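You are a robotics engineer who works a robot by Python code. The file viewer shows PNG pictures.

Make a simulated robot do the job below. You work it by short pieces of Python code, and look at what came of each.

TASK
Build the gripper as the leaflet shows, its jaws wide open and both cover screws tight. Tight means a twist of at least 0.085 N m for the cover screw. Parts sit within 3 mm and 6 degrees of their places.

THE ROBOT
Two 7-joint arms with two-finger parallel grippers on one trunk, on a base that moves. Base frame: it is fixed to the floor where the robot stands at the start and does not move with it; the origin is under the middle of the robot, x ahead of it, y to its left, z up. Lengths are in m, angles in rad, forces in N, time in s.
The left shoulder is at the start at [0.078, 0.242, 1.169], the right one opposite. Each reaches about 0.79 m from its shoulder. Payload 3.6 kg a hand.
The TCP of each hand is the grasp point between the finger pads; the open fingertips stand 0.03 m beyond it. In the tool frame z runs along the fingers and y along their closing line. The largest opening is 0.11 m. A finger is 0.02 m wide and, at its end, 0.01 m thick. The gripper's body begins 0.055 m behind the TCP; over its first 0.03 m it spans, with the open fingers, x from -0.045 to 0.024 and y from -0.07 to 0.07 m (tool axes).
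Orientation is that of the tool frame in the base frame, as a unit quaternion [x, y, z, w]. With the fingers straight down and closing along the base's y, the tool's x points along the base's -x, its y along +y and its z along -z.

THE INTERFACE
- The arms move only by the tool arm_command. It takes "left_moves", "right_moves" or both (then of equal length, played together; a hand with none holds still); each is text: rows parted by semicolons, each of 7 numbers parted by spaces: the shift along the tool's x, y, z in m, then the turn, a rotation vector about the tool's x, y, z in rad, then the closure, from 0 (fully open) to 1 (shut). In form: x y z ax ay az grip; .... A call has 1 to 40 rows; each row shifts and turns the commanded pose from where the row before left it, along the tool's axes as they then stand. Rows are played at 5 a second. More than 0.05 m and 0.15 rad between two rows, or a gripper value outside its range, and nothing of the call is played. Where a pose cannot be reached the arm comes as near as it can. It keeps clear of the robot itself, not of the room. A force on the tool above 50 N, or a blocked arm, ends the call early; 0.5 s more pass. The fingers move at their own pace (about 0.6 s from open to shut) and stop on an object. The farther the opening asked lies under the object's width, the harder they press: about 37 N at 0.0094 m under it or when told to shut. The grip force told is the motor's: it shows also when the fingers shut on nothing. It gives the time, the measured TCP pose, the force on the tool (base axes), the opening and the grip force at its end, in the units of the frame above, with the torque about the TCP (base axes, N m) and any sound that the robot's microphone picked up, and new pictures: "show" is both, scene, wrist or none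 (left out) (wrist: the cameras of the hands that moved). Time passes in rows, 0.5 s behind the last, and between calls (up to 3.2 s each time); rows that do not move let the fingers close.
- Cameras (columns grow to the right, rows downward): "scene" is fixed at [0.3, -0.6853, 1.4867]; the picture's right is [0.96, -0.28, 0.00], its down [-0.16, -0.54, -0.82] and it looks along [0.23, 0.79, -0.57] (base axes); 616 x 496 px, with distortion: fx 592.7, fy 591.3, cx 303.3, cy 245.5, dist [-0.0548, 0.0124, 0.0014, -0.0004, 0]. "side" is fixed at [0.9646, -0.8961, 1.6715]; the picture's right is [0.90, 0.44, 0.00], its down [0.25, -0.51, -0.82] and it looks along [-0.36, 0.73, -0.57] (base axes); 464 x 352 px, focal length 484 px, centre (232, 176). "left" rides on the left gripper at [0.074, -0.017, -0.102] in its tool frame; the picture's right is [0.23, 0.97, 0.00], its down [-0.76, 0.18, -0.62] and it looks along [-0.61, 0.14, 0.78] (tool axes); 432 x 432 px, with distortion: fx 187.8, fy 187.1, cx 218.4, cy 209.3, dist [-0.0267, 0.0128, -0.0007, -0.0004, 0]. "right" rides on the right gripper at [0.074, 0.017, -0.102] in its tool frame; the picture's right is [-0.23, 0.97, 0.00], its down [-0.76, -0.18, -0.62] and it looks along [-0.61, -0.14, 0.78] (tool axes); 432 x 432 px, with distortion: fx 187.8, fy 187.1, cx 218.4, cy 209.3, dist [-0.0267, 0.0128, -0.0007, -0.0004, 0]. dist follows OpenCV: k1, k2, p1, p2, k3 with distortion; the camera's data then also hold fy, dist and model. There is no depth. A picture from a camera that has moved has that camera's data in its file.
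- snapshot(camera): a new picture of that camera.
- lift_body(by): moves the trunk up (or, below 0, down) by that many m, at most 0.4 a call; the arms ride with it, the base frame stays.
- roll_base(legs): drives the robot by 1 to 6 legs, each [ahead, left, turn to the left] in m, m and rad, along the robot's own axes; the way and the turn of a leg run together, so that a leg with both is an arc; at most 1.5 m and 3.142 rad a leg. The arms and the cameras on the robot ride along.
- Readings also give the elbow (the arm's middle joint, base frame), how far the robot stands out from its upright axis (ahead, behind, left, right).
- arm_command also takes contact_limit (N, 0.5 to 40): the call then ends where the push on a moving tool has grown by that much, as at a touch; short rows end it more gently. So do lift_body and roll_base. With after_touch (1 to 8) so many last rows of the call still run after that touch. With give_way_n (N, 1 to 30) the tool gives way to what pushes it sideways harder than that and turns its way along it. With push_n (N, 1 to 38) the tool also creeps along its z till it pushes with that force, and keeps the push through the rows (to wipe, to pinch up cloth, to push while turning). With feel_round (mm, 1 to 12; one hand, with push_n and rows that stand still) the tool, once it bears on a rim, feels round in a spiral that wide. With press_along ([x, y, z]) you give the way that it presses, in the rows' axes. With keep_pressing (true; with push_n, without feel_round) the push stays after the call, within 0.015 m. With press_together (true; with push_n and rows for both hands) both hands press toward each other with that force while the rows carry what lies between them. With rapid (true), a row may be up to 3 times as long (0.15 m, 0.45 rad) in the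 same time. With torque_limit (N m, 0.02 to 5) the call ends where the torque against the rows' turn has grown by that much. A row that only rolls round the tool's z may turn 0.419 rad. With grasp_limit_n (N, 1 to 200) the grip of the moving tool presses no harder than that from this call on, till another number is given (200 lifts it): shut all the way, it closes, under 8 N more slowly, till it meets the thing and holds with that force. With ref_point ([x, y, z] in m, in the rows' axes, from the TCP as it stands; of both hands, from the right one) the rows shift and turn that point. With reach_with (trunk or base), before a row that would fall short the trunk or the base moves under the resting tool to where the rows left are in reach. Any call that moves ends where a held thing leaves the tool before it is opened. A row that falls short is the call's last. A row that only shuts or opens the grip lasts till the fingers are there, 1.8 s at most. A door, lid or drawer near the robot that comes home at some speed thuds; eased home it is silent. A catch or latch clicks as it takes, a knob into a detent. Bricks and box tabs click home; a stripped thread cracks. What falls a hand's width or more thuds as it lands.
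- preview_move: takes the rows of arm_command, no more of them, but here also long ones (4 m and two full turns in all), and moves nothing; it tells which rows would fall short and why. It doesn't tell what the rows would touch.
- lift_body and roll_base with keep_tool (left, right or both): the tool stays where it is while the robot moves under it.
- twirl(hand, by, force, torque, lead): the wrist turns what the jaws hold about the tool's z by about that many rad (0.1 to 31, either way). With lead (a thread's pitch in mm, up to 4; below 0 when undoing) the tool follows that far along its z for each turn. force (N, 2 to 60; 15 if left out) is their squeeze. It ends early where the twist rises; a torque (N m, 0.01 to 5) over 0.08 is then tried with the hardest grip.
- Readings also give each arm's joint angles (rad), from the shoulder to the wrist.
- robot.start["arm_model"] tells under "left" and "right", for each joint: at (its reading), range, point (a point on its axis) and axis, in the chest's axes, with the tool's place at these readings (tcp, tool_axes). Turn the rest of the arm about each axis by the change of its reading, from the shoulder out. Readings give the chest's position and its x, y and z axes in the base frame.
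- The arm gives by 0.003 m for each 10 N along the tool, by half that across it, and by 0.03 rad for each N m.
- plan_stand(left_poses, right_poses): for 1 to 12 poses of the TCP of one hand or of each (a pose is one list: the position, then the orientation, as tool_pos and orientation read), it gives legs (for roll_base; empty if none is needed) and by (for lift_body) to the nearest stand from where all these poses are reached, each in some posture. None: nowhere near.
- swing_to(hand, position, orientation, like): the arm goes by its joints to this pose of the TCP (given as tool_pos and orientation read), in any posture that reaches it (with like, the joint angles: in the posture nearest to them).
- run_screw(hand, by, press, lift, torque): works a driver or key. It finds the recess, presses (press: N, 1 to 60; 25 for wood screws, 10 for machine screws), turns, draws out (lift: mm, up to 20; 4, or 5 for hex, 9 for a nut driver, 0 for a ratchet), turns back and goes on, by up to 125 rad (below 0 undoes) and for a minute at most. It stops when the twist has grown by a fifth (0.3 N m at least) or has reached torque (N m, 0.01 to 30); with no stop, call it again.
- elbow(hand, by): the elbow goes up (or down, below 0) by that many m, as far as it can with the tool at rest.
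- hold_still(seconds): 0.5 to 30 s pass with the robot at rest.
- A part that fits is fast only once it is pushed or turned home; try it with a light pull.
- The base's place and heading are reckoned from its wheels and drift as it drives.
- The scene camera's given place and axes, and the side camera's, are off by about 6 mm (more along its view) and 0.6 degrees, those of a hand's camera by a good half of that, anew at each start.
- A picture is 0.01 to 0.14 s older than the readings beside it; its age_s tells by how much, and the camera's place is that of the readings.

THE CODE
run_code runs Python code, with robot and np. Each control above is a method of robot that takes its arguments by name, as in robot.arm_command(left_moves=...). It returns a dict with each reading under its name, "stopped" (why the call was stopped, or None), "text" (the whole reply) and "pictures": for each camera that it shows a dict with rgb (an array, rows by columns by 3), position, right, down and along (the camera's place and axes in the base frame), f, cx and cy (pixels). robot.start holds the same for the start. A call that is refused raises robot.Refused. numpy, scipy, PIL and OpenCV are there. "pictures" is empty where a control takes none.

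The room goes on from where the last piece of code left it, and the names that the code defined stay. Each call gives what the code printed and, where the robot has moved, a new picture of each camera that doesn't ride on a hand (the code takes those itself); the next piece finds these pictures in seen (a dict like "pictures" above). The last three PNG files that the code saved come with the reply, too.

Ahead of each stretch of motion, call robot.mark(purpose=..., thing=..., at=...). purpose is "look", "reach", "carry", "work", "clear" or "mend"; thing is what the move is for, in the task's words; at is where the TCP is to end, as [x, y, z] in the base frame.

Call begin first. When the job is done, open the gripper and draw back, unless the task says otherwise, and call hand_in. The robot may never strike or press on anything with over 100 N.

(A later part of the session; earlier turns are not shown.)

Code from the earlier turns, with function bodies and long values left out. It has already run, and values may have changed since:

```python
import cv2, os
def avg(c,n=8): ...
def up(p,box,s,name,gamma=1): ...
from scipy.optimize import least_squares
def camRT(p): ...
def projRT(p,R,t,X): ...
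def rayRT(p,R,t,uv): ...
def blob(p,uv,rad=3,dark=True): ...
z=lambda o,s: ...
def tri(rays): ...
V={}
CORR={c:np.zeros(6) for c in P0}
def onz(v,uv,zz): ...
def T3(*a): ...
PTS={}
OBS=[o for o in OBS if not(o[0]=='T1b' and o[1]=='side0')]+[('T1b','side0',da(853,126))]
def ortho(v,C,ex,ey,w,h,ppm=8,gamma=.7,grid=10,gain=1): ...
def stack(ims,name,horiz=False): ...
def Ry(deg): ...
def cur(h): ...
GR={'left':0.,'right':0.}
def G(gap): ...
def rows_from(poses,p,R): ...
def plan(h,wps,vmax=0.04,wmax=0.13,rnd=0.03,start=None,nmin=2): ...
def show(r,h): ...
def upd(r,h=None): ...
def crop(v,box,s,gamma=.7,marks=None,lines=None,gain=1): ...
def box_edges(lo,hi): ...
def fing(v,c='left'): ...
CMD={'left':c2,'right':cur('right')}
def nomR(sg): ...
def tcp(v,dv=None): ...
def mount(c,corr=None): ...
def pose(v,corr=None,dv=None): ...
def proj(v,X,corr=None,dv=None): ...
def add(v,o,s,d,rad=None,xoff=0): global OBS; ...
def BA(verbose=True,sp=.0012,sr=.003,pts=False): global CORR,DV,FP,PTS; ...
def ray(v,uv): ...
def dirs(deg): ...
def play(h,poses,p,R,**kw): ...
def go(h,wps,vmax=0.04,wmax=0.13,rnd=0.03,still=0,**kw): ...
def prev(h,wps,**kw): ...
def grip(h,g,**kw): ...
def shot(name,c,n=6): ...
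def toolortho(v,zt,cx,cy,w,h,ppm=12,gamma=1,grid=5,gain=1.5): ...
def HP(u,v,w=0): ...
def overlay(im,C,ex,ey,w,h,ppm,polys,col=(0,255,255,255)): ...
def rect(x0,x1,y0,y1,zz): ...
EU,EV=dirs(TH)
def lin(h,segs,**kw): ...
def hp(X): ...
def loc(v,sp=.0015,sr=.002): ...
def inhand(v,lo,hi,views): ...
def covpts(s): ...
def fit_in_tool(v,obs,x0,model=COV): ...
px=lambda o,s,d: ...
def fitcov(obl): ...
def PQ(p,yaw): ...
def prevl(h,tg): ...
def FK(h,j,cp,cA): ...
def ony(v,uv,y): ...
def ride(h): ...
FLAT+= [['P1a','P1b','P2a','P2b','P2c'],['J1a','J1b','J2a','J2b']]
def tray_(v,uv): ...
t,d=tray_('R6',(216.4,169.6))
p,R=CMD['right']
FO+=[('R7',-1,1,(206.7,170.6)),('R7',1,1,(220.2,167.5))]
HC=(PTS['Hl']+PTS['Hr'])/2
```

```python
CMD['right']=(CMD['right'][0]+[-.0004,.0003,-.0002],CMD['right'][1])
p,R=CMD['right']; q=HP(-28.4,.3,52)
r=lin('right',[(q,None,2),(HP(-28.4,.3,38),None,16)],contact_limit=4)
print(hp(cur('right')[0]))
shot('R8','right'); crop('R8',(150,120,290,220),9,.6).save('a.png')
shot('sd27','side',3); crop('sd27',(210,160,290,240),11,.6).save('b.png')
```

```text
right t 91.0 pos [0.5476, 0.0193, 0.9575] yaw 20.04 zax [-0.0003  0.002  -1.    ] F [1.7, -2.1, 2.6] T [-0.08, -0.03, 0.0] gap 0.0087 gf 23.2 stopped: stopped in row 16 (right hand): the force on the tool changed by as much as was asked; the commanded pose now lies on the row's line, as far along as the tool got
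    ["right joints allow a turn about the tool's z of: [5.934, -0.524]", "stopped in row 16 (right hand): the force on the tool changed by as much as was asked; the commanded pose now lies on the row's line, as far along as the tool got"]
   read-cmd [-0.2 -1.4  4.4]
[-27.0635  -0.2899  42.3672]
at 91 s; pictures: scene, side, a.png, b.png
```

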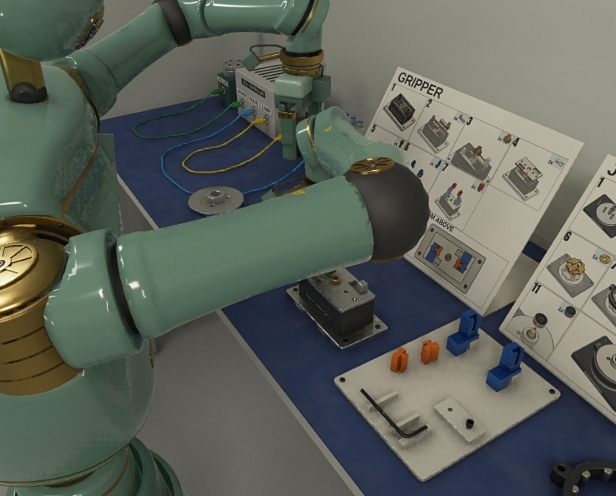

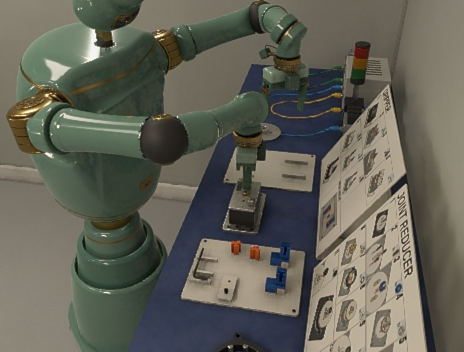

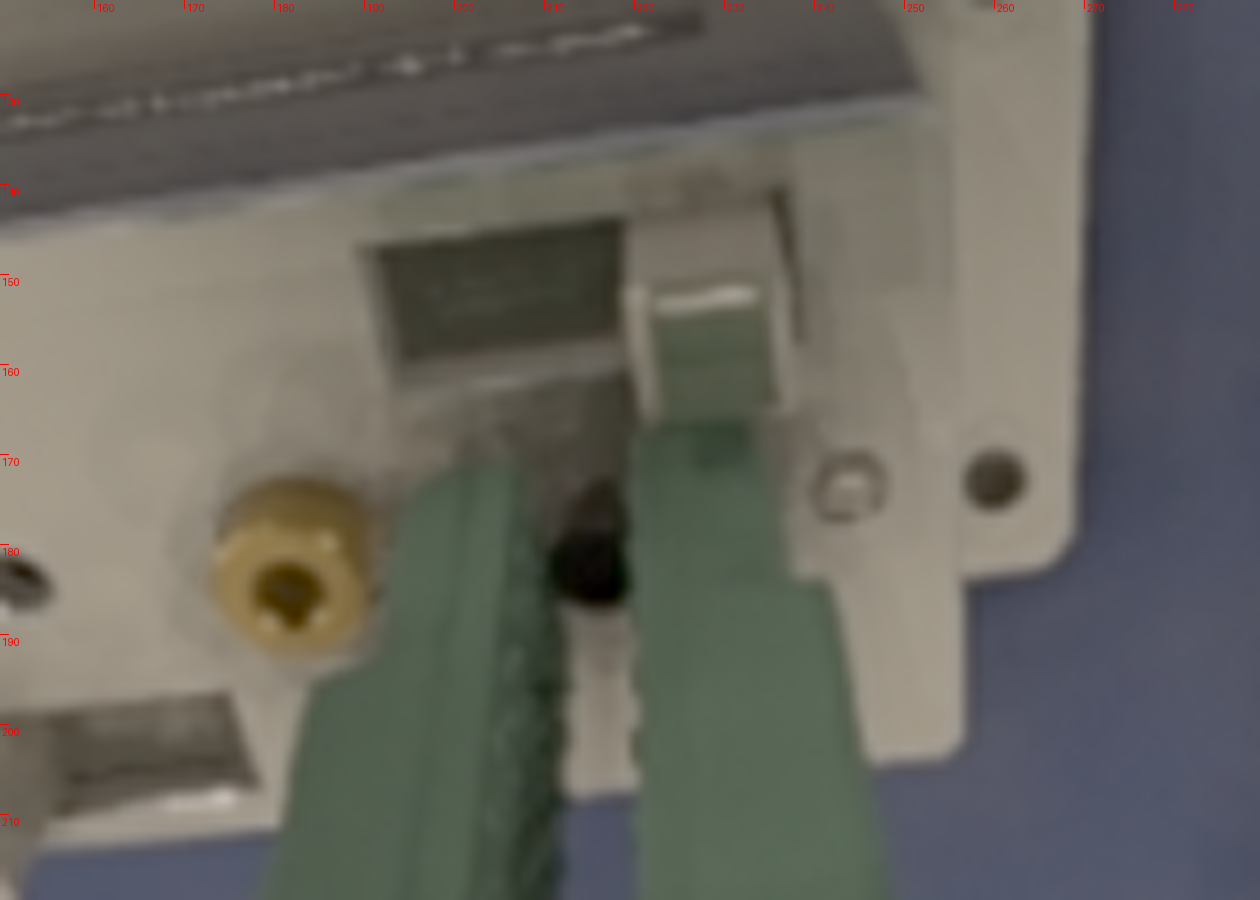

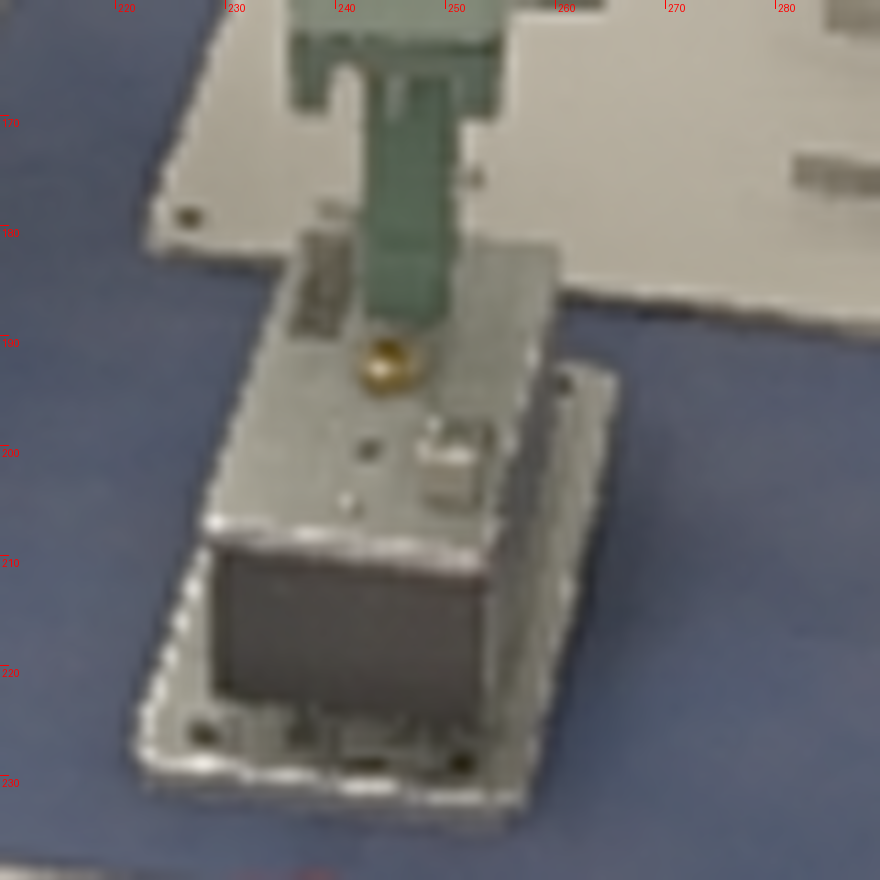

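```python
CMD['right']=(HP(-28.4,.3,41.2),CMD['right'][1]); V['R8']['cmd']=CMD['right']
add('R8',(150,120),9,{'Hub':(291,596),'D1':(849,487),'Bfl':(996,481)})
loc('R8')
robot.mark(purpose='work',thing='first cover screw',at=HP(-28,.3,38).tolist())
c=HP(-28.05,.4,41.0)
def turn(h,c,y0,y1,dz=0,prof=(1/6,1/2,5/6,1,1)):
    return [(c+[0,0,dz*f],Ry(y0+(y1-y0)*f),GR[h]) for f in prof]
p,R=CMD['right']
r=play('right',[(c,R,1.)]+turn('right',c,20,-46,-.0002,(.08,.25,.42,.58,.75,.92,1,1,1)),p,R,push_n=3)
print(r['text'][-400:]); print(hp(cur('right')[0]))
shot('R9','right'); crop('R9',(120,90,330,250),6,.6).save('a.png')
```

```text
R8 dv [-0.34 -0.31  0.73  0.1  -0.61 -0.39] res [[-0.1, -0.0], [0.1, -0.1], [-0.0, 0.3]] tcp(h) [-28.19  -0.11  41.93]
right t 93.3 pos [0.5478, 0.0195, 0.9572] yaw -46.05 zax [-0.0018  0.0008 -1.    ] F [-1.1, -0.4, 1.8] T [-0.07, 0.06, -0.01] gap 0.0084 gf 27.5 stopped: None
    ["right joints allow a turn about the tool's z of: [4.712, -1.745]"]
   read-cmd [-0.2 -0.9  1.3]
-1.719, 1.585, -2.019, 1.712, -1.349]
right_elbow: [0.5022, -0.263, 1.19]
right joints allow a turn about the tool's z of: [4.712, -1.745]
trunk travel left (down, up): [-0.284, 0.479]
robot x, y, heading: [0.1103, -0.0277, 0.002]
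stands out: [0.511, 0.293, 0.534, 0.303]
chest position: [0.1692, -0.0296, 1.171]
chest axes: [[0.9867, -0.0005, -0.1623], [0.0005, 1.0, -0.0001], [0.1623, 0.0, 0.9867]]
[-27.2049  -0.045   42.0672]
at 93 s; pictures: scene, side, a.png
```

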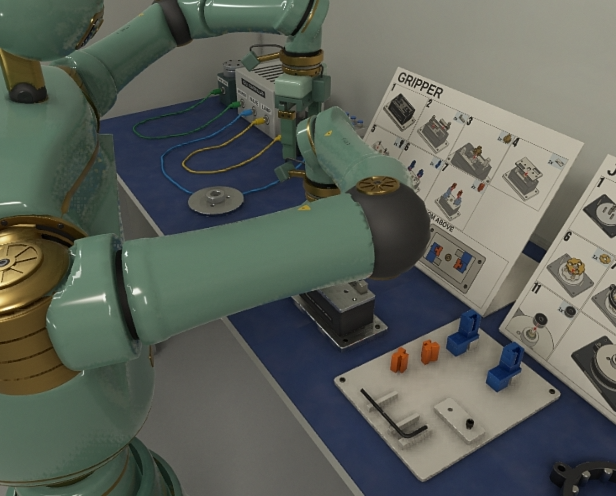

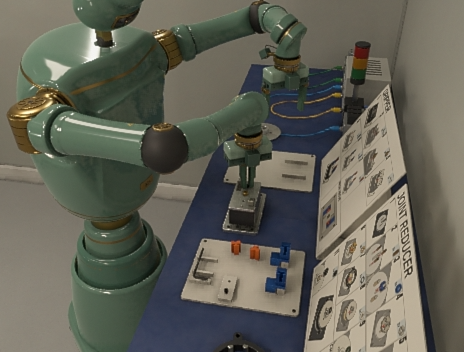

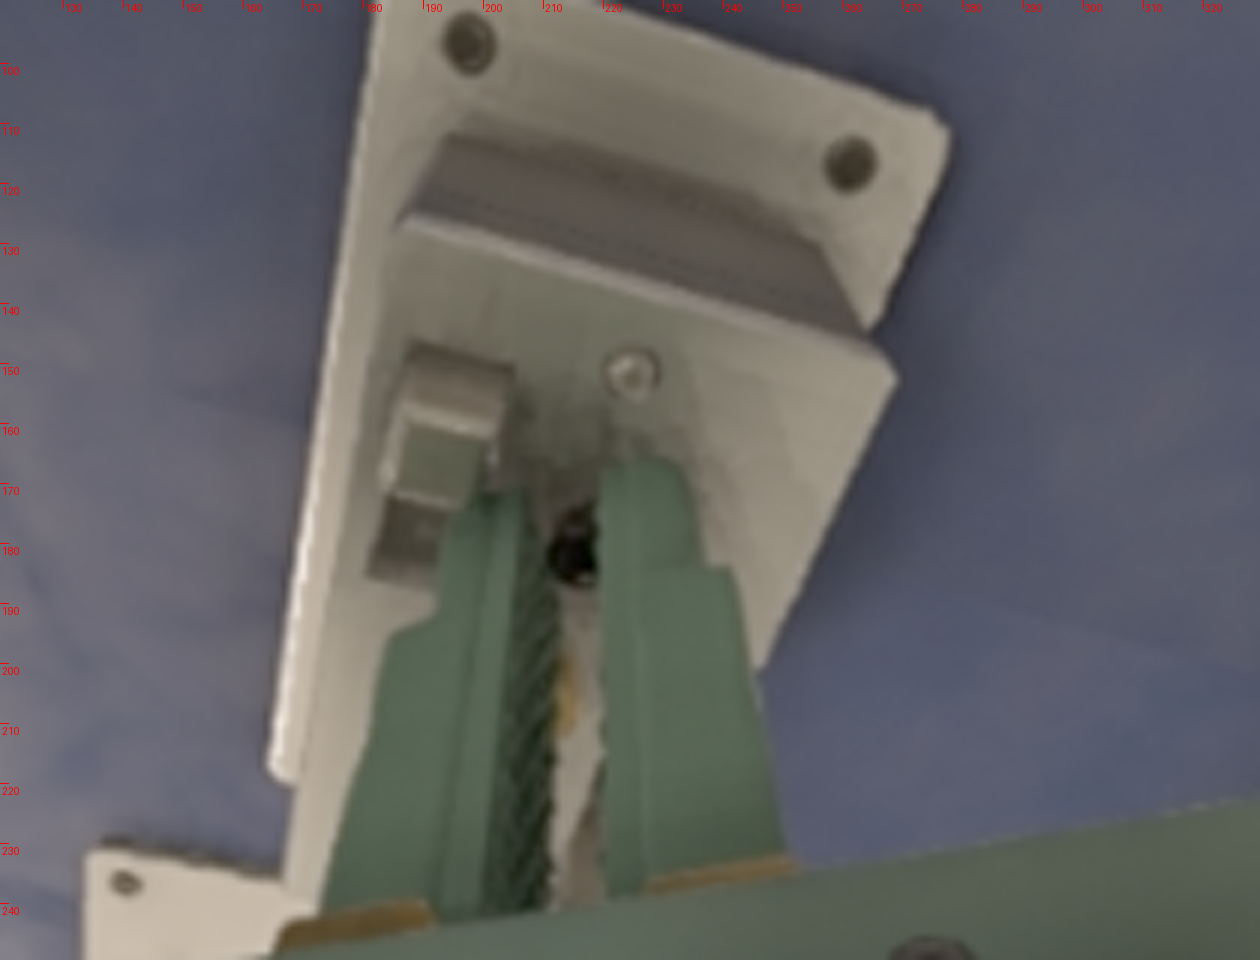

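```python
add('R9',(120,90),6,{'Bnl':(469,44),'Bfl':(851,164),'D1':(633,373),'T2a':(126,883)})
loc('R9'); print(hp(CMD['right'][0]))
def quiet(h,poses,**kw):
    p,R=CMD[h]; r=robot.arm_command(**{h+'_moves':rows_from(poses,p,R)},**kw); GR[h]=poses[-1][2]
    CMD[h]=(np.array(poses[-1][0]),poses[-1][1]); upd(r); return r
def yawof(R): M=R.as_matrix(); return np.degrees(np.arctan2(-M[1,0],-M[0,0]))
Y0,Y1=22,-46; PF=(.17,.5,.83,1,1)
def stroke(c,w,lim=.06,force=25,op=.0138):
    """open, wind back, shut, turn clockwise"""
    p,R=CMD['right']; ya=yawof(R); go_=G(op); top=c+[0,0,w/1000]
    poses=[(p,R,go_)]+[(p+(top-p)*f,Ry(ya+(Y0-ya)*f),go_) for f in PF]+[(top,Ry(Y0),1.)]
    r0=quiet('right',poses,grasp_limit_n=force); T0=r0['right_torque'][2]
    r=quiet('right',[(top-[0,0,.0005*min(1,2*f)],Ry(Y0+(Y1-Y0)*f),1.) for f in PF[:4]],torque_limit=lim)
    print('t',r['time_s'],'w %.1f'%w,'read',hp(cur('right')[0]).round(1),'yaw %.1f'%yawof(cur('right')[1]),'F0',r0['right_contact_force'],'F',r['right_contact_force'],'Tz',T0,r['right_torque'][2],'gap',r['right_finger_gap'],r0['stopped'] or '',r['stopped'] or '',[l for l in r['text'].split('\n') if 'sound' in l or 'heard' in l])
    return r
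c=HP(-28.05,.4,0); w=41.2
for i in range(4):
    r=stroke(c,w); w-=.19
    if r['stopped']: break
shot('R10','right'); stack([crop(v,(185,150,250,210),10,.6) for v in('R9','R10')],'a.png',True)
```

```text
R9 dv [-0.4   0.32  0.75 -2.38 -0.98 -1.42] res [[0.3, 0.0], [0.0, 0.2], [-0.2, -0.4], [-0.1, 0.2]] tcp(h) [-28.46   0.1   41.55]
[-28.05   0.4   40.8 ]
t 97.1 w 41.2 read [-27.1  -0.2  42. ] yaw -46.1 F0 [1.3, -2.0, 1.4] F [0.3, -0.3, 0.5] Tz 0.01 -0.01 gap 0.0091   []
t 100.5 w 41.0 read [-25.6   2.   42.4] yaw -46.2 F0 [1.8, -3.2, -0.7] F [2.1, -4.0, 1.5] Tz -0.04 -0.02 gap 0.0088   []
t 104.7 w 40.8 read [-27.2   0.4  41.7] yaw -46.3 F0 [0.7, -1.4, -0.3] F [0.1, -2.3, 1.8] Tz 0.05 -0.01 gap 0.0086   []
t 108.1 w 40.6 read [-27.3   0.4  41.4] yaw -46.3 F0 [2.2, -1.9, -0.6] F [-0.5, -4.5, 1.4] Tz 0.01 -0.05 gap 0.0086   []
at 108 s; pictures: scene, side, a.png
```

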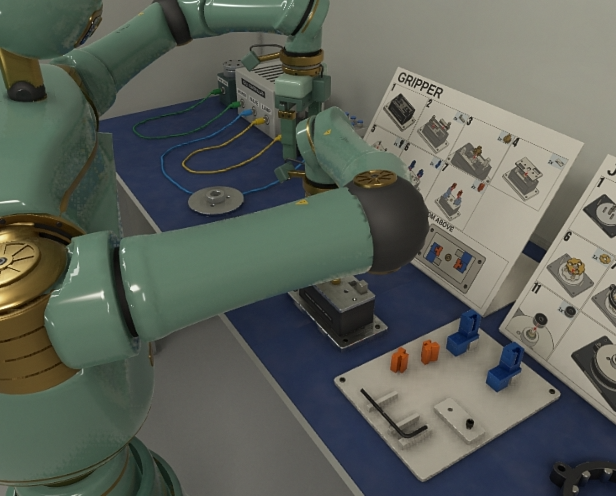

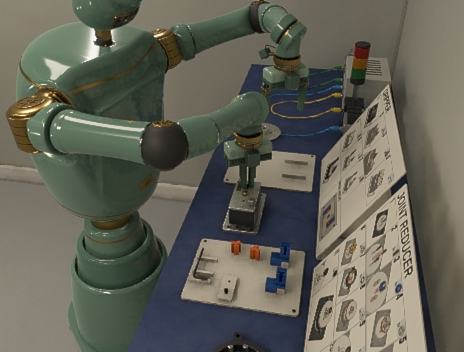

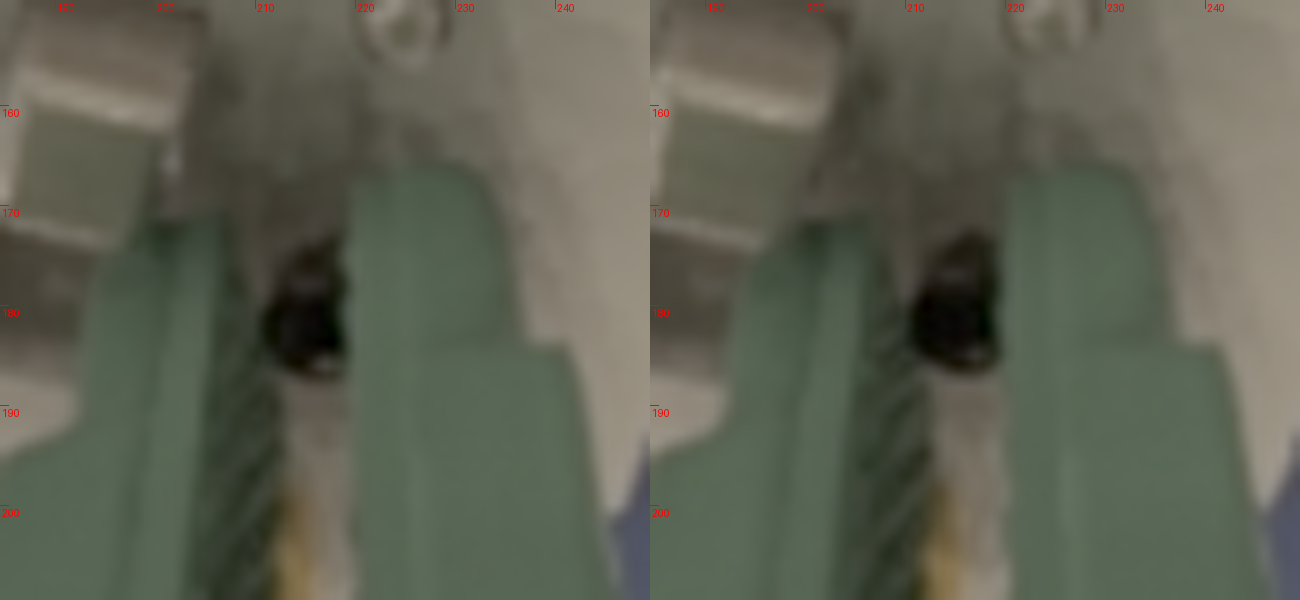

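```python
def track(v,ref,names,half=7):
    """carry marks from view ref to view v by local patch alignment"""
    global OBS
    A=V[ref]['f32'].mean(2).astype(np.float32);B=V[v]['f32'].mean(2).astype(np.float32)
    for n in names:
        u0=[uv for m,w_,uv in OBS if m==n and w_==ref][0]; g=u0+proj(v,PTS[n])[0]-proj(ref,PTS[n])[0]
        T=cv2.getRectSubPix(A,(2*half+1,)*2,tuple(map(float,u0)))
        def f(x):
            I=cv2.getRectSubPix(B,(2*half+1,)*2,(float(x[0]),float(x[1]))); return ((I-I.mean())/I.std()-(T-T.mean())/T.std()).ravel()
        s=least_squares(f,g,diff_step=None,jac=lambda x:np.c_[(f(x+[.3,0])-f(x-[.3,0]))/.6,(f(x+[0,.3])-f(x-[0,.3]))/.6])
        OBS=[x for x in OBS if not(x[0]==n and x[1]==v)]+[(n,v,s.x)]
def headtop(v,axis):
    # far rim of the dark head along the picture's column through the axis
    g=V[v]['f32'].mean(2).astype(np.float32); p,R=tcp(v); xd=-R.as_matrix()[:,0]
    ws=np.arange(8,26,.1); uv=proj(v,np.array([HP(axis[0],axis[1],w_) +.0047*xd for w_ in ws]))
    pr=np.array([cv2.getRectSubPix(g,(1,1),(float(a),float(b)))[0,0] for a,b in uv])
    i0=pr.argmin(); hi=pr[i0:].max(); k=i0+np.argmax(pr[i0:]>(pr[i0]+hi)/2)
    return ws[k]
track('R10','R9',['Bnl','Bfl','D1','T2a']); loc('R10')
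for v in('R8','R9','R10'): print(v,headtop(v,(-28,.2)))
```

```text
R10 dv [ 0.03 -0.24  1.36 -4.89 -1.32 -2.33] res [[0.6, 0.1], [0.1, 0.2], [-0.3, -1.0], [-0.2, 0.2]] tcp(h) [-27.81   0.36  41.49]
R8 16.19999999999997
R9 15.899999999999972
R10 15.899999999999972
at 108 s; pictures: none, as the robot has not moved
```

```python
p,R=CMD['right']
r=lin('right',[(p+[0,0,.002]+.0004*EU,None,3),(p+[0,0,.002]+.0004*EU,None,4)],contact_limit=8)
print(r['text'][-700:])
```

```text
right t 109.7 pos [0.5482, 0.0197, 0.9565] yaw -46.05 zax [ 0.0003 -0.0045 -1.    ] F [1.4, -1.8, -3.8] T [-0.05, -0.05, 0.01] gap 0.0086 gf 23.0 stopped: None
    ["right joints allow a turn about the tool's z of: [4.712, -1.745]"]
   read-cmd [ 0.1 -0.3 -0.8]
65, 1.2287]
right_tool_pos: [0.5482, 0.0197, 0.9565]
right_orientation: [0.391, 0.92, -0.002, 0.001]
right_contact_force: [1.4, -1.8, -3.8]
right_mean force: [0.91, -2.04, -3.54]
right_torque: [-0.05, -0.05, 0.01]
right_finger_gap: 0.0086
right_gripper_force: 23.0
right_joint angles: [1.82, 0.058, -1.742, 1.583, -2.0, 1.689, -1.34]
right_elbow: [0.5031, -0.2608, 1.1952]
right joints allow a turn about the tool's z of: [4.712, -1.745]
trunk travel left (down, up): [-0.285, 0.479]
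robot x, y, heading: [0.1103, -0.0277, 0.002]
stands out: [0.512, 0.293, 0.534, 0.302]
chest position: [0.1694, -0.0303, 1.1722]
chest axes: [[0.9869, -0.0006, -0.1611], [0.0006, 1.0, 0.0], [0.1611, -0.0001, 0.9869]]
at 110 s; pictures: scene, side
```

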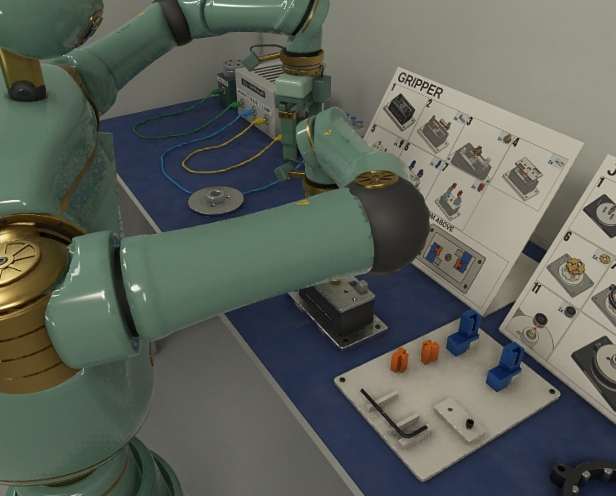

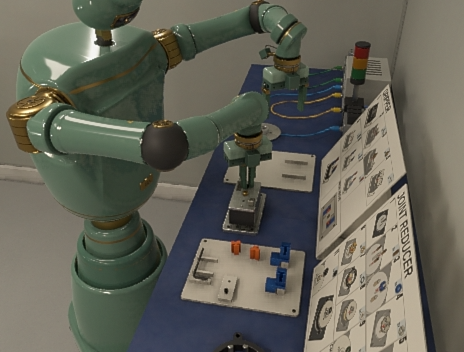

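```python
c=HP(-27.4,.45,0); w=40.0
for i in range(10):
    r=stroke(c,w); w-=.19
    if r['stopped']: break
shot('R11','right'); stack([crop(v,(185,140,250,210),10,.6) for v in('R10','R11')],'a.png',True)
track('R11','R9',['Bnl','Bfl','D1','T2a']); loc('R11'); print(headtop('R11',(-28,.2)))
```

```text
t 114.1 w 40.0 read [-27.1   1.7  40.6] yaw -46.5 F0 [-0.1, 2.6, -0.1] F [0.2, -3.9, 0.8] Tz 0.0 0.02 gap 0.0086   []
t 118.6 w 39.8 read [-27.5   0.4  39.3] yaw -46.2 F0 [-1.8, -0.7, -0.5] F [-0.5, -1.6, 0.2] Tz 0.02 0.07 gap 0.0086   []
t 122.1 w 39.6 read [-27.3   0.5  41.5] yaw -46.3 F0 [0.2, 1.8, 2.3] F [-1.9, -1.8, 4.2] Tz 0.0 0.02 gap 0.0086   []
t 126.1 w 39.4 read [-27.6   0.6  40.5] yaw -46.3 F0 [-0.4, 2.1, 0.1] F [-1.4, 2.2, -0.2] Tz -0.05 0.02 gap 0.0086   []
t 130.0 w 39.2 read [-26.7  -0.3  40.7] yaw -46.3 F0 [1.9, 2.0, 1.7] F [2.5, 2.0, 1.2] Tz -0.03 -0.01 gap 0.0088   []
t 133.7 w 39.1 read [-26.5  -0.1  40.3] yaw -46.3 F0 [1.0, -1.1, -0.4] F [-2.4, -0.3, 0.6] Tz -0.02 0.01 gap 0.0085   []
t 137.6 w 38.9 read [-26.9   0.4  40.6] yaw -46.3 F0 [-1.2, -0.5, 1.0] F [0.7, -0.6, 3.2] Tz 0.0 -0.05 gap 0.0077   []
t 141.0 w 38.7 read [-26.2   0.6  40.2] yaw -46.4 F0 [1.0, -0.8, 1.9] F [-2.4, 0.5, 0.3] Tz 0.0 0.0 gap 0.0085   []
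t 144.4 w 38.5 read [-26.5  -0.3  40.6] yaw -46.2 F0 [1.4, -1.7, 0.1] F [1.4, -1.3, 1.5] Tz -0.03 0.01 gap 0.0086   []
t 148.0 w 38.3 read [-27.8   1.1  40.2] yaw -46.2 F0 [0.9, -1.7, 1.7] F [0.4, -0.3, 0.0] Tz -0.04 0.02 gap 0.0087   []
R11 dv [ 0.6  -0.15  1.44 -3.59 -1.95 -1.02] res [[0.6, 0.1], [0.1, 0.2], [-0.5, -1.1], [-0.1, 0.3]] tcp(h) [-27.1    0.99  39.23]
14.199999999999978
at 148 s; pictures: scene, side, a.png
```

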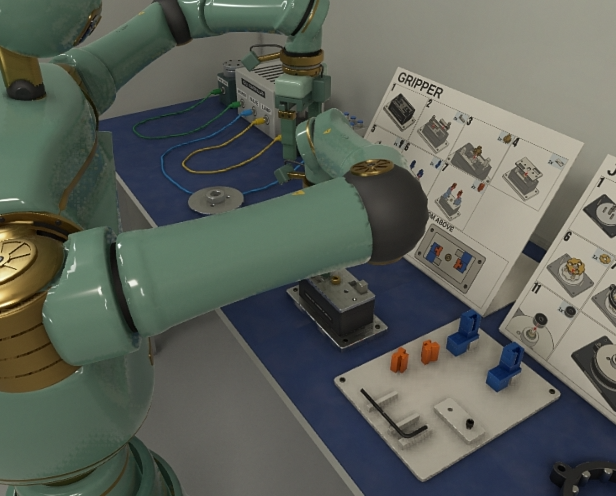

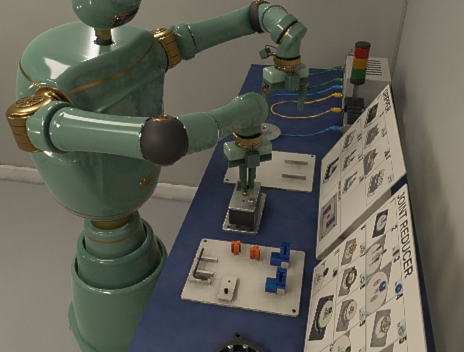

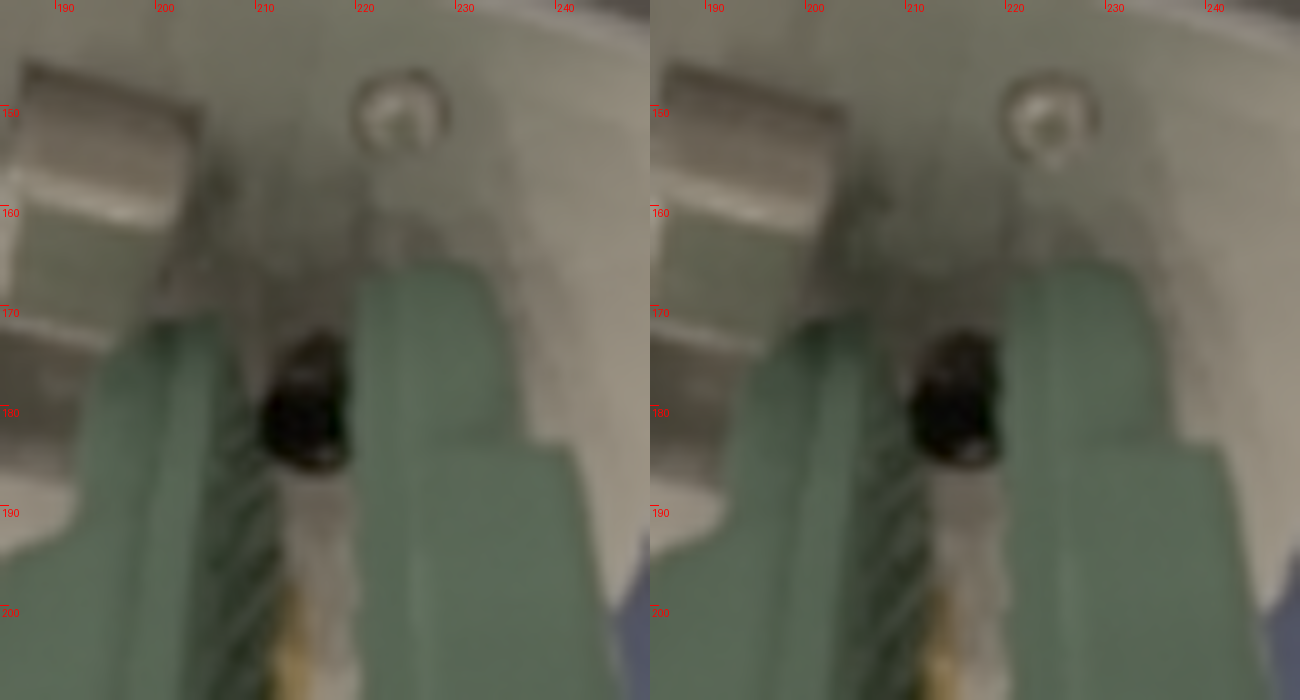

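```python
c=HP(-27.55,.35,0); w=37.6
for i in range(16):
    r=stroke(c,w,op=.0134); w=max(36.7,w-.19)
    if r['stopped']: break
shot('R12','right'); stack([crop(v,(185,140,250,210),10,.6) for v in('R11','R12')],'a.png',True)
```

```text
t 151.5 w 37.6 read [-25.8   0.2  39. ] yaw -46.3 F0 [-2.1, 0.1, -0.4] F [0.2, -0.4, 0.7] Tz 0.04 0.03 gap 0.0087   []
t 154.8 w 37.4 read [-27.5   0.3  39.2] yaw -46.3 F0 [1.4, -1.9, 1.1] F [1.1, -1.0, 1.3] Tz 0.04 -0.04 gap 0.0087   []
t 158.3 w 37.2 read [-27.3   0.6  39.3] yaw -46.3 F0 [-1.6, -0.4, 0.8] F [-1.6, -2.8, -0.7] Tz -0.02 0.01 gap 0.0087   []
t 162.0 w 37.0 read [-27.    0.7  39.1] yaw -45.9 F0 [1.2, -3.3, 1.9] F [-0.4, -5.6, 2.2] Tz 0.0 0.03 gap 0.0087   []
t 166.0 w 36.8 read [-26.9   1.2  40. ] yaw -46.3 F0 [-1.9, -0.9, 0.2] F [0.4, -2.4, 0.8] Tz -0.03 -0.05 gap 0.0087   []
t 169.5 w 36.7 read [-27.4   0.9  40. ] yaw -46.3 F0 [-1.2, -0.4, -0.4] F [-1.4, -1.2, 0.3] Tz 0.02 0.02 gap 0.0087   []
t 173.3 w 36.7 read [-28.1   0.2  38.5] yaw -46.1 F0 [-1.3, -0.4, 1.3] F [1.3, -1.1, 1.2] Tz -0.03 -0.02 gap 0.0087   []
t 177.0 w 36.7 read [-28.6  -0.5  39.2] yaw -46.4 F0 [1.1, 0.4, 0.3] F [-1.5, -0.6, 1.0] Tz -0.03 -0.02 gap 0.0089   []
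t 180.9 w 36.7 read [-26.6   0.3  38.4] yaw -46.2 F0 [-1.7, 2.4, 2.2] F [0.3, 2.5, 1.1] Tz -0.01 0.03 gap 0.0079   []
t 184.1 w 36.7 read [-28.2   1.3  40. ] yaw 1.0 F0 [-0.9, -0.1, 1.9] F [1.3, -0.1, -1.0] Tz -0.03 -0.05 gap 0.0076  stopped in row 3 (right hand): the torque grew by the amount asked; the commanded pose is now the measured one []
at 184 s; pictures: scene, side, a.png
```

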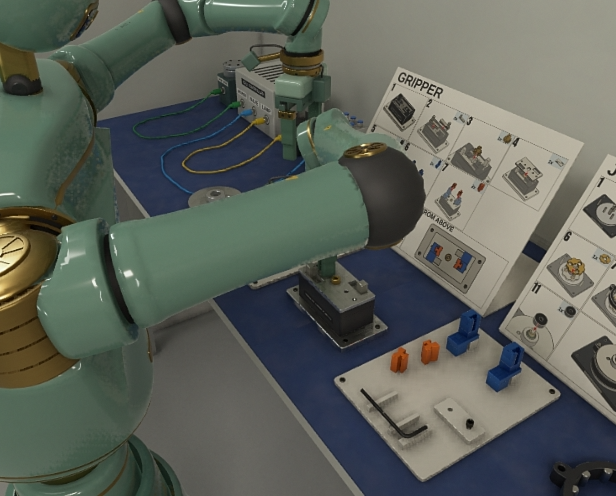

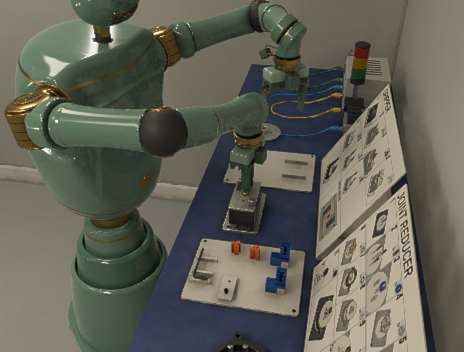

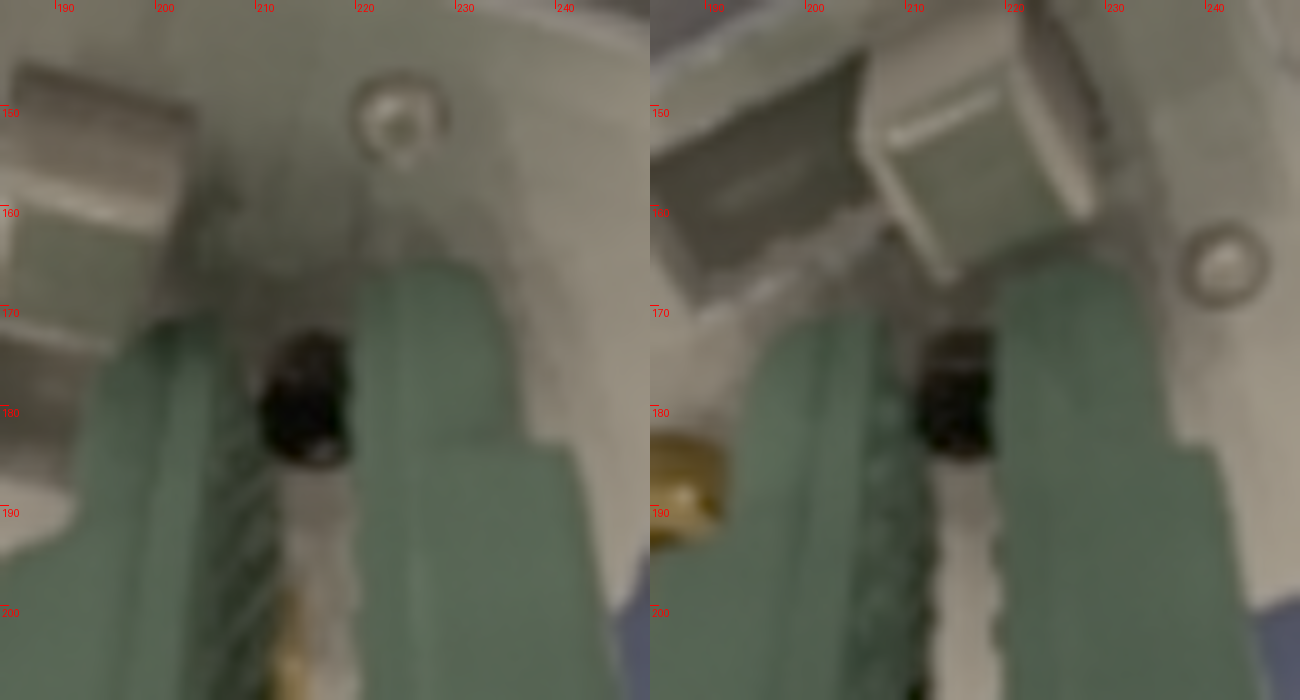

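```python
CMD['right']=(HP(-27.55,.35,37.5),Ry(1.0)); V['R12']['cmd']=CMD['right']
crop('R12',(90,80,330,250),6,.6,marks=[proj('R12',PTS[n])[0] for n in['Bnl','Bfl','Bnr','D1','D4','D5','Hub']]).save('a.png')
```

```text
at 184 s; pictures: a.png
```

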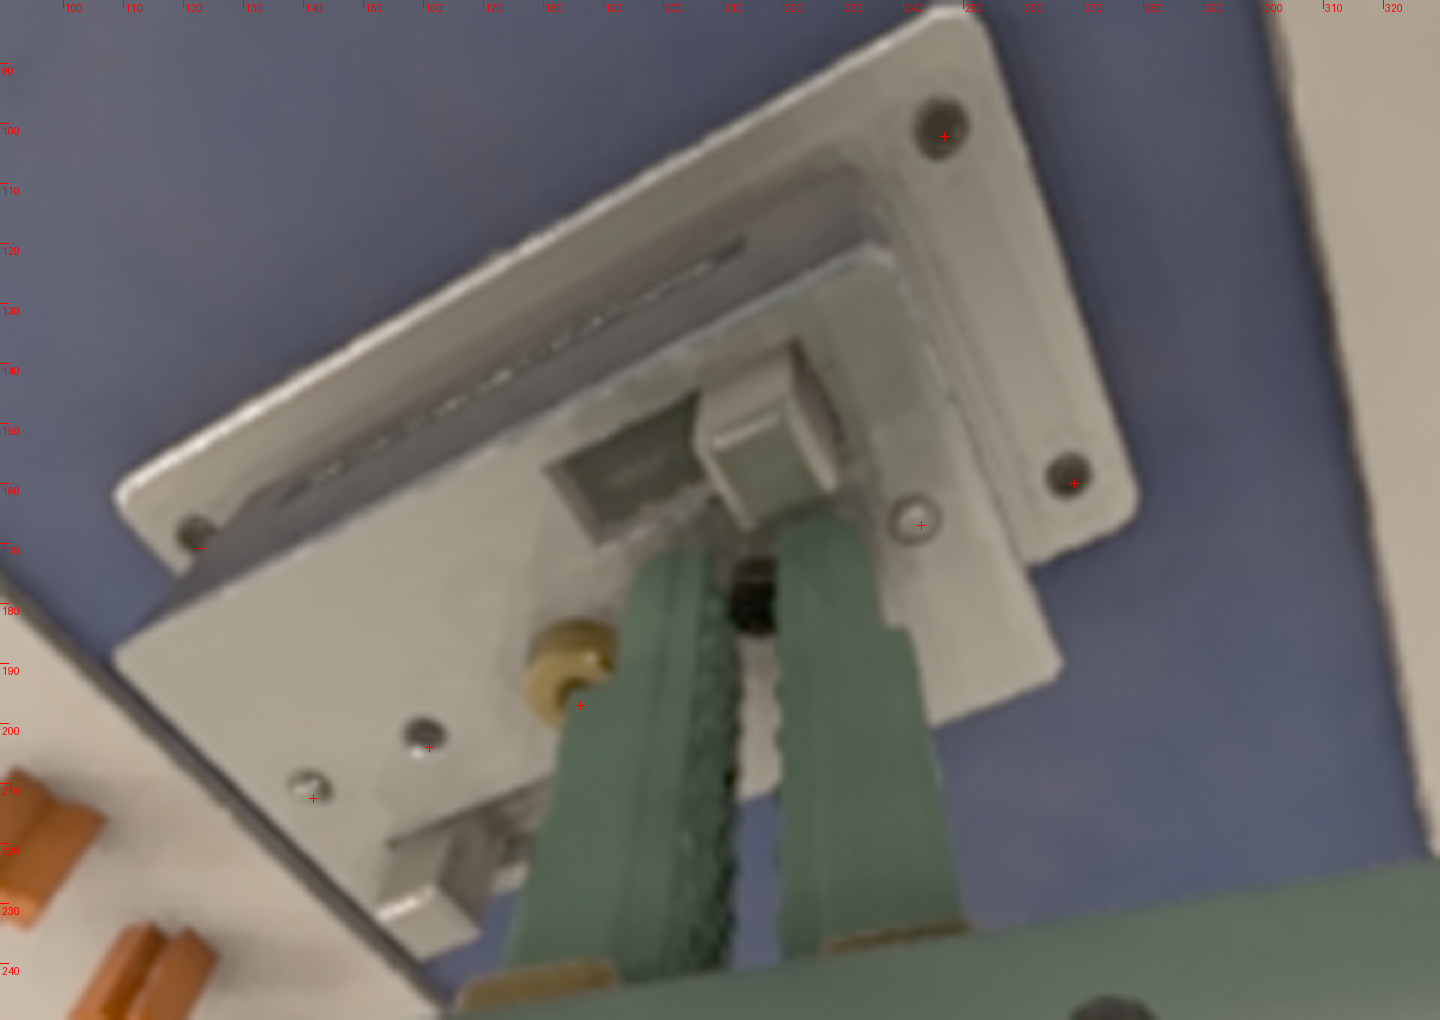

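```python
add('R12',(90,80),6,{'Bnl':(940,128),'Bfl':(1068,475)},5.5)
add('R12',(90,80),6,{'D1':(914,519),'D4':(425,738),'D5':(310,788)})
loc('R12',.002,.004); print(headtop('R12',(-28,.2)),yawof(tcp('R12')[1]))
```

```text
R12 dv [ 0.61  0.87  1.25 -3.61 -3.69  1.48] res [[-0.1, 0.1], [0.1, 0.0], [0.1, -0.2], [0.0, -0.1], [-0.1, 0.1]] tcp(h) [-28.23   1.17  38.75]
12.799999999999983 1.0851047485237695
at 184 s; pictures: none, as the robot has not moved
```

```python
CMD['right']=(HP(-28.2,.9,38.7),Ry(1.0))
p,R=CMD['right']; q=HP(-28.1,.5,37.1); go_=G(.0134)
r=quiet('right',[(p,R,go_),(q,Ry(8),go_),(q,Ry(15),go_),(q,Ry(15),go_),(q,Ry(15),1.)],grasp_limit_n=200); show(r,'right')
r=quiet('right',[(q,Ry(15-2.5*i),1.) for i in range(1,23)],torque_limit=.14); show(r,'right')
```

```text
right t 185.9 pos [0.5477, 0.0201, 0.9538] yaw 15.06 zax [-0.0017 -0.0022 -1.    ] F [-1.2, 1.3, -0.6] T [-0.01, -0.01, -0.02] gap 0.0084 gf 37.4 stopped: None
    ["right joints allow a turn about the tool's z of: [5.76, -0.524]"]
right t 193.4 pos [0.5476, 0.0199, 0.9537] yaw -39.52 zax [ 0.0039  0.005  -1.    ] F [2.2, 2.4, 1.2] T [0.07, -0.02, 0.08] gap 0.0085 gf 37.0 stopped: None
    ["right joints allow a turn about the tool's z of: [4.887, -1.571]"]
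at 193 s; pictures: scene, side
```

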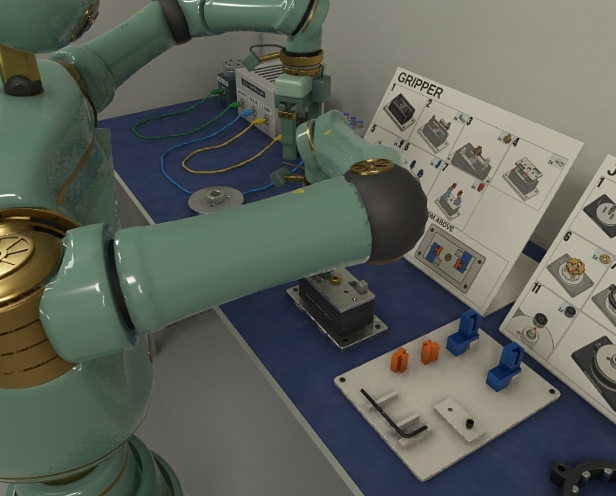

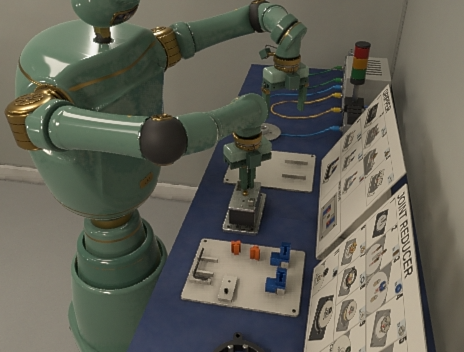

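```python
T=[]
for i in range(6):
    r=robot.hold_still(seconds=.5); upd(r); T.append(r['right_torque'])
print(np.array(T)[:,2],np.mean(T,0)); print(r['text'])
shot('R13','right',12); crop('R13',(200,165,232,195),30,.45,gain=1.8).save('a.png')
```

```text
[0.02 0.06 0.02 0.04 0.04 0.05] [ 0.06   -0.0667  0.0383]
time_s: 196.4
left_tool_pos: [0.5688, 0.2089, 1.083]
left_orientation: [0.341, 0.94, -0.003, -0.001]
left_contact_force: [-0.1, -0.5, -0.1]
left_mean force: [0.34, 0.23, -0.08]
left_torque: [0.01, 0.01, 0.01]
left_finger_gap: 0.0955
left_gripper_force: 0.1
left_joint angles: [1.986, 0.906, -1.583, 1.92, 2.503, -2.091, 1.042]
left_elbow: [0.395, 0.4383, 1.2325]
right_tool_pos: [0.5476, 0.0198, 0.9537]
right_orientation: [0.339, 0.941, 0.003, 0.002]
right_contact_force: [1.3, 1.4, 1.1]
right_mean force: [1.87, 2.08, 1.27]
right_torque: [0.06, -0.06, 0.05]
right_finger_gap: 0.0085
right_gripper_force: 36.8
right_joint angles: [1.838, 0.054, -1.798, 1.583, -1.944, 1.604, -1.421]
right_elbow: [0.4987, -0.2613, 1.2045]
trunk travel left (down, up): [-0.293, 0.47]
robot x, y, heading: [0.1103, -0.0277, 0.002]
stands out: [0.512, 0.293, 0.534, 0.302]
chest position: [0.1674, -0.03, 1.1772]
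chest axes: [[0.9878, -0.0006, -0.1555], [0.0006, 1.0, -0.0004], [0.1555, 0.0003, 0.9878]]
at 196 s; pictures: scene, side, a.png
```

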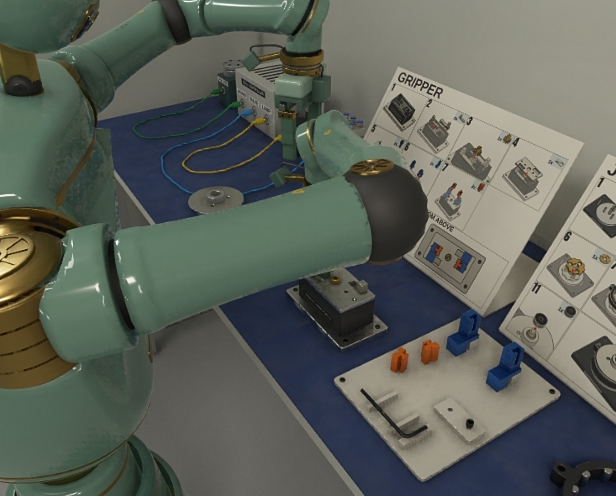

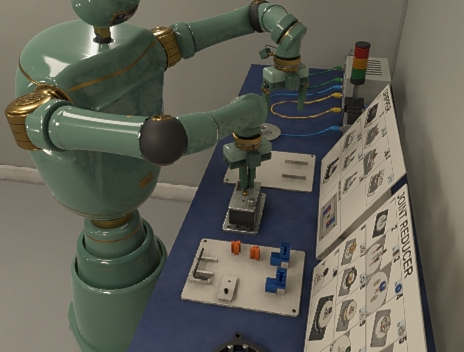

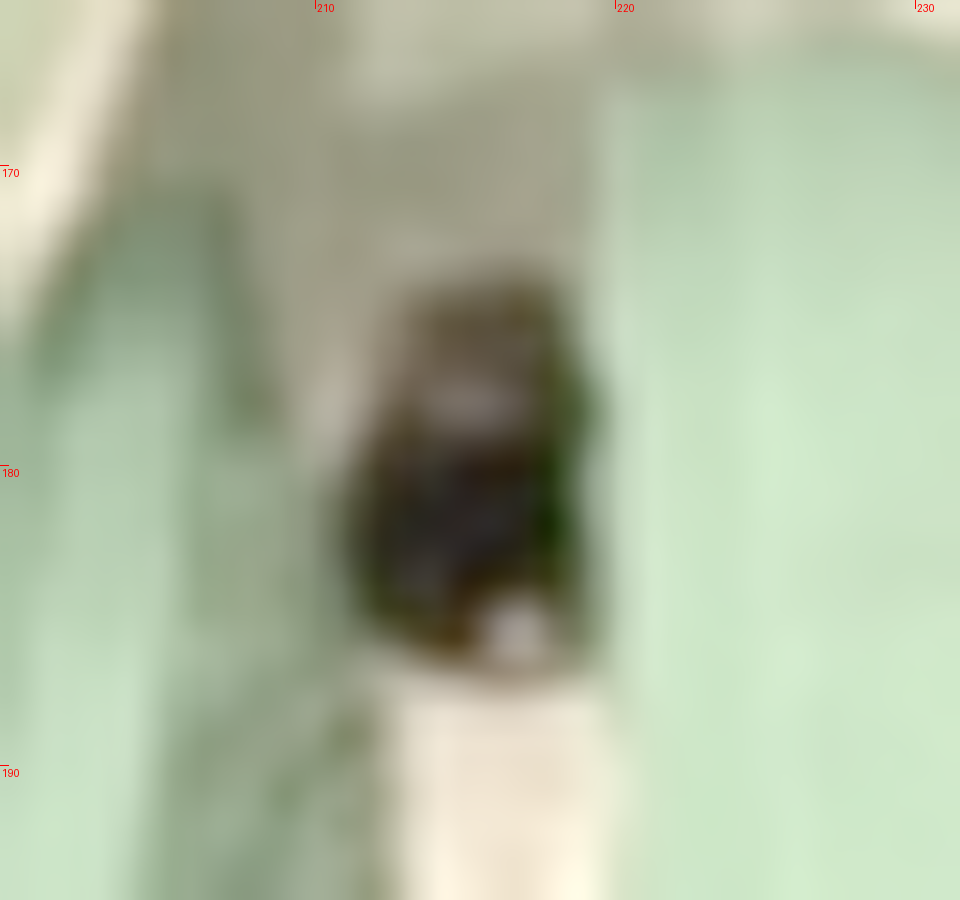

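```python
def tstroke(q,lim,step=4,ya=22,yb=-44,op=.0130):
    p,R=CMD['right']; y=yawof(R); go_=G(op); n=max(2,int(np.ceil(abs(ya-y)/22)))
    poses=[(p,R,go_)]+[(p+(q-p)*f,Ry(y+(ya-y)*f),go_) for f in (PF if abs(ya-y)>25 else (.5,1,1))]+[(q,Ry(ya),1.)]
    r=quiet('right',poses,grasp_limit_n=200); show(r,'right')
    n=int((ya-yb)/step)
    r=quiet('right',[(q,Ry(ya-step*i),1.) for i in range(1,n+1)],torque_limit=lim); show(r,'right')
    if r['stopped']: CMD['right']=(q,Ry(yawof(cur('right')[1])))
    return r
q=HP(-28.2,.7,37.1)
r=tstroke(q,.11)
```

```text
right t 198.6 pos [0.5479, 0.0199, 0.9517] yaw 22.37 zax [ 0.002   0.0004 -1.    ] F [-0.1, -0.6, 1.6] T [0.01, 0.01, 0.07] gap 0.0084 gf 36.8 stopped: None
    ["right joints allow a turn about the tool's z of: [5.934, -0.524]"]
right t 203.2 pos [0.5482, 0.0202, 0.9519] yaw -41.73 zax [ 0.0004 -0.0045 -1.    ] F [0.3, -1.4, 2.1] T [-0.01, -0.02, 0.13] gap 0.0084 gf 37.0 stopped: None
    ["right joints allow a turn about the tool's z of: [4.887, -1.571]"]
at 203 s; pictures: scene, side
```

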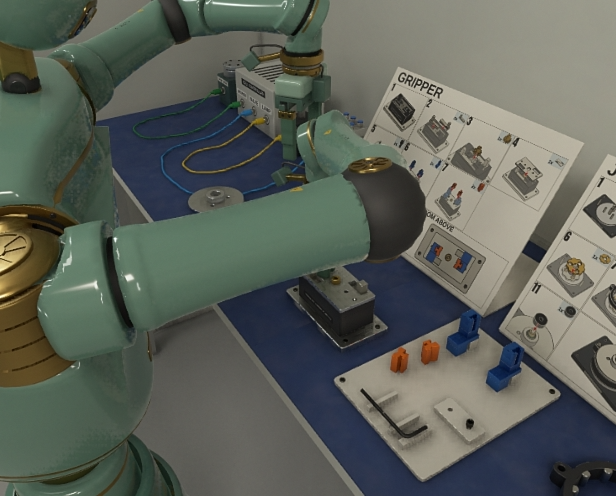

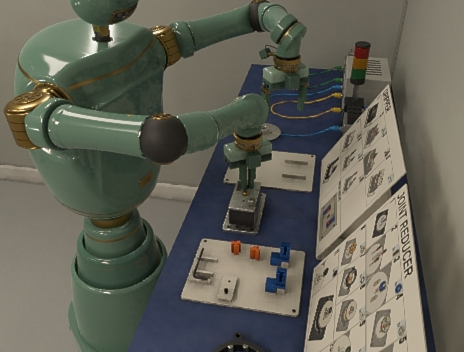

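```python
T=[]
for i in range(6):
    r=robot.hold_still(seconds=.5); upd(r); T.append(r['right_torque'])
print(np.array(T)[:,2],np.mean(T,0),r['right_mean force'])
shot('R14','right',12); stack([crop(v,(200,165,232,195),20,.45,gain=1.8) for v in('R13','R14')],'a.png',True)
```

```text
[0.   0.03 0.06 0.04 0.04 0.06] [-0.0333 -0.0467  0.0383] [1.19, -1.45, 1.84]
at 206 s; pictures: scene, side, a.png
```

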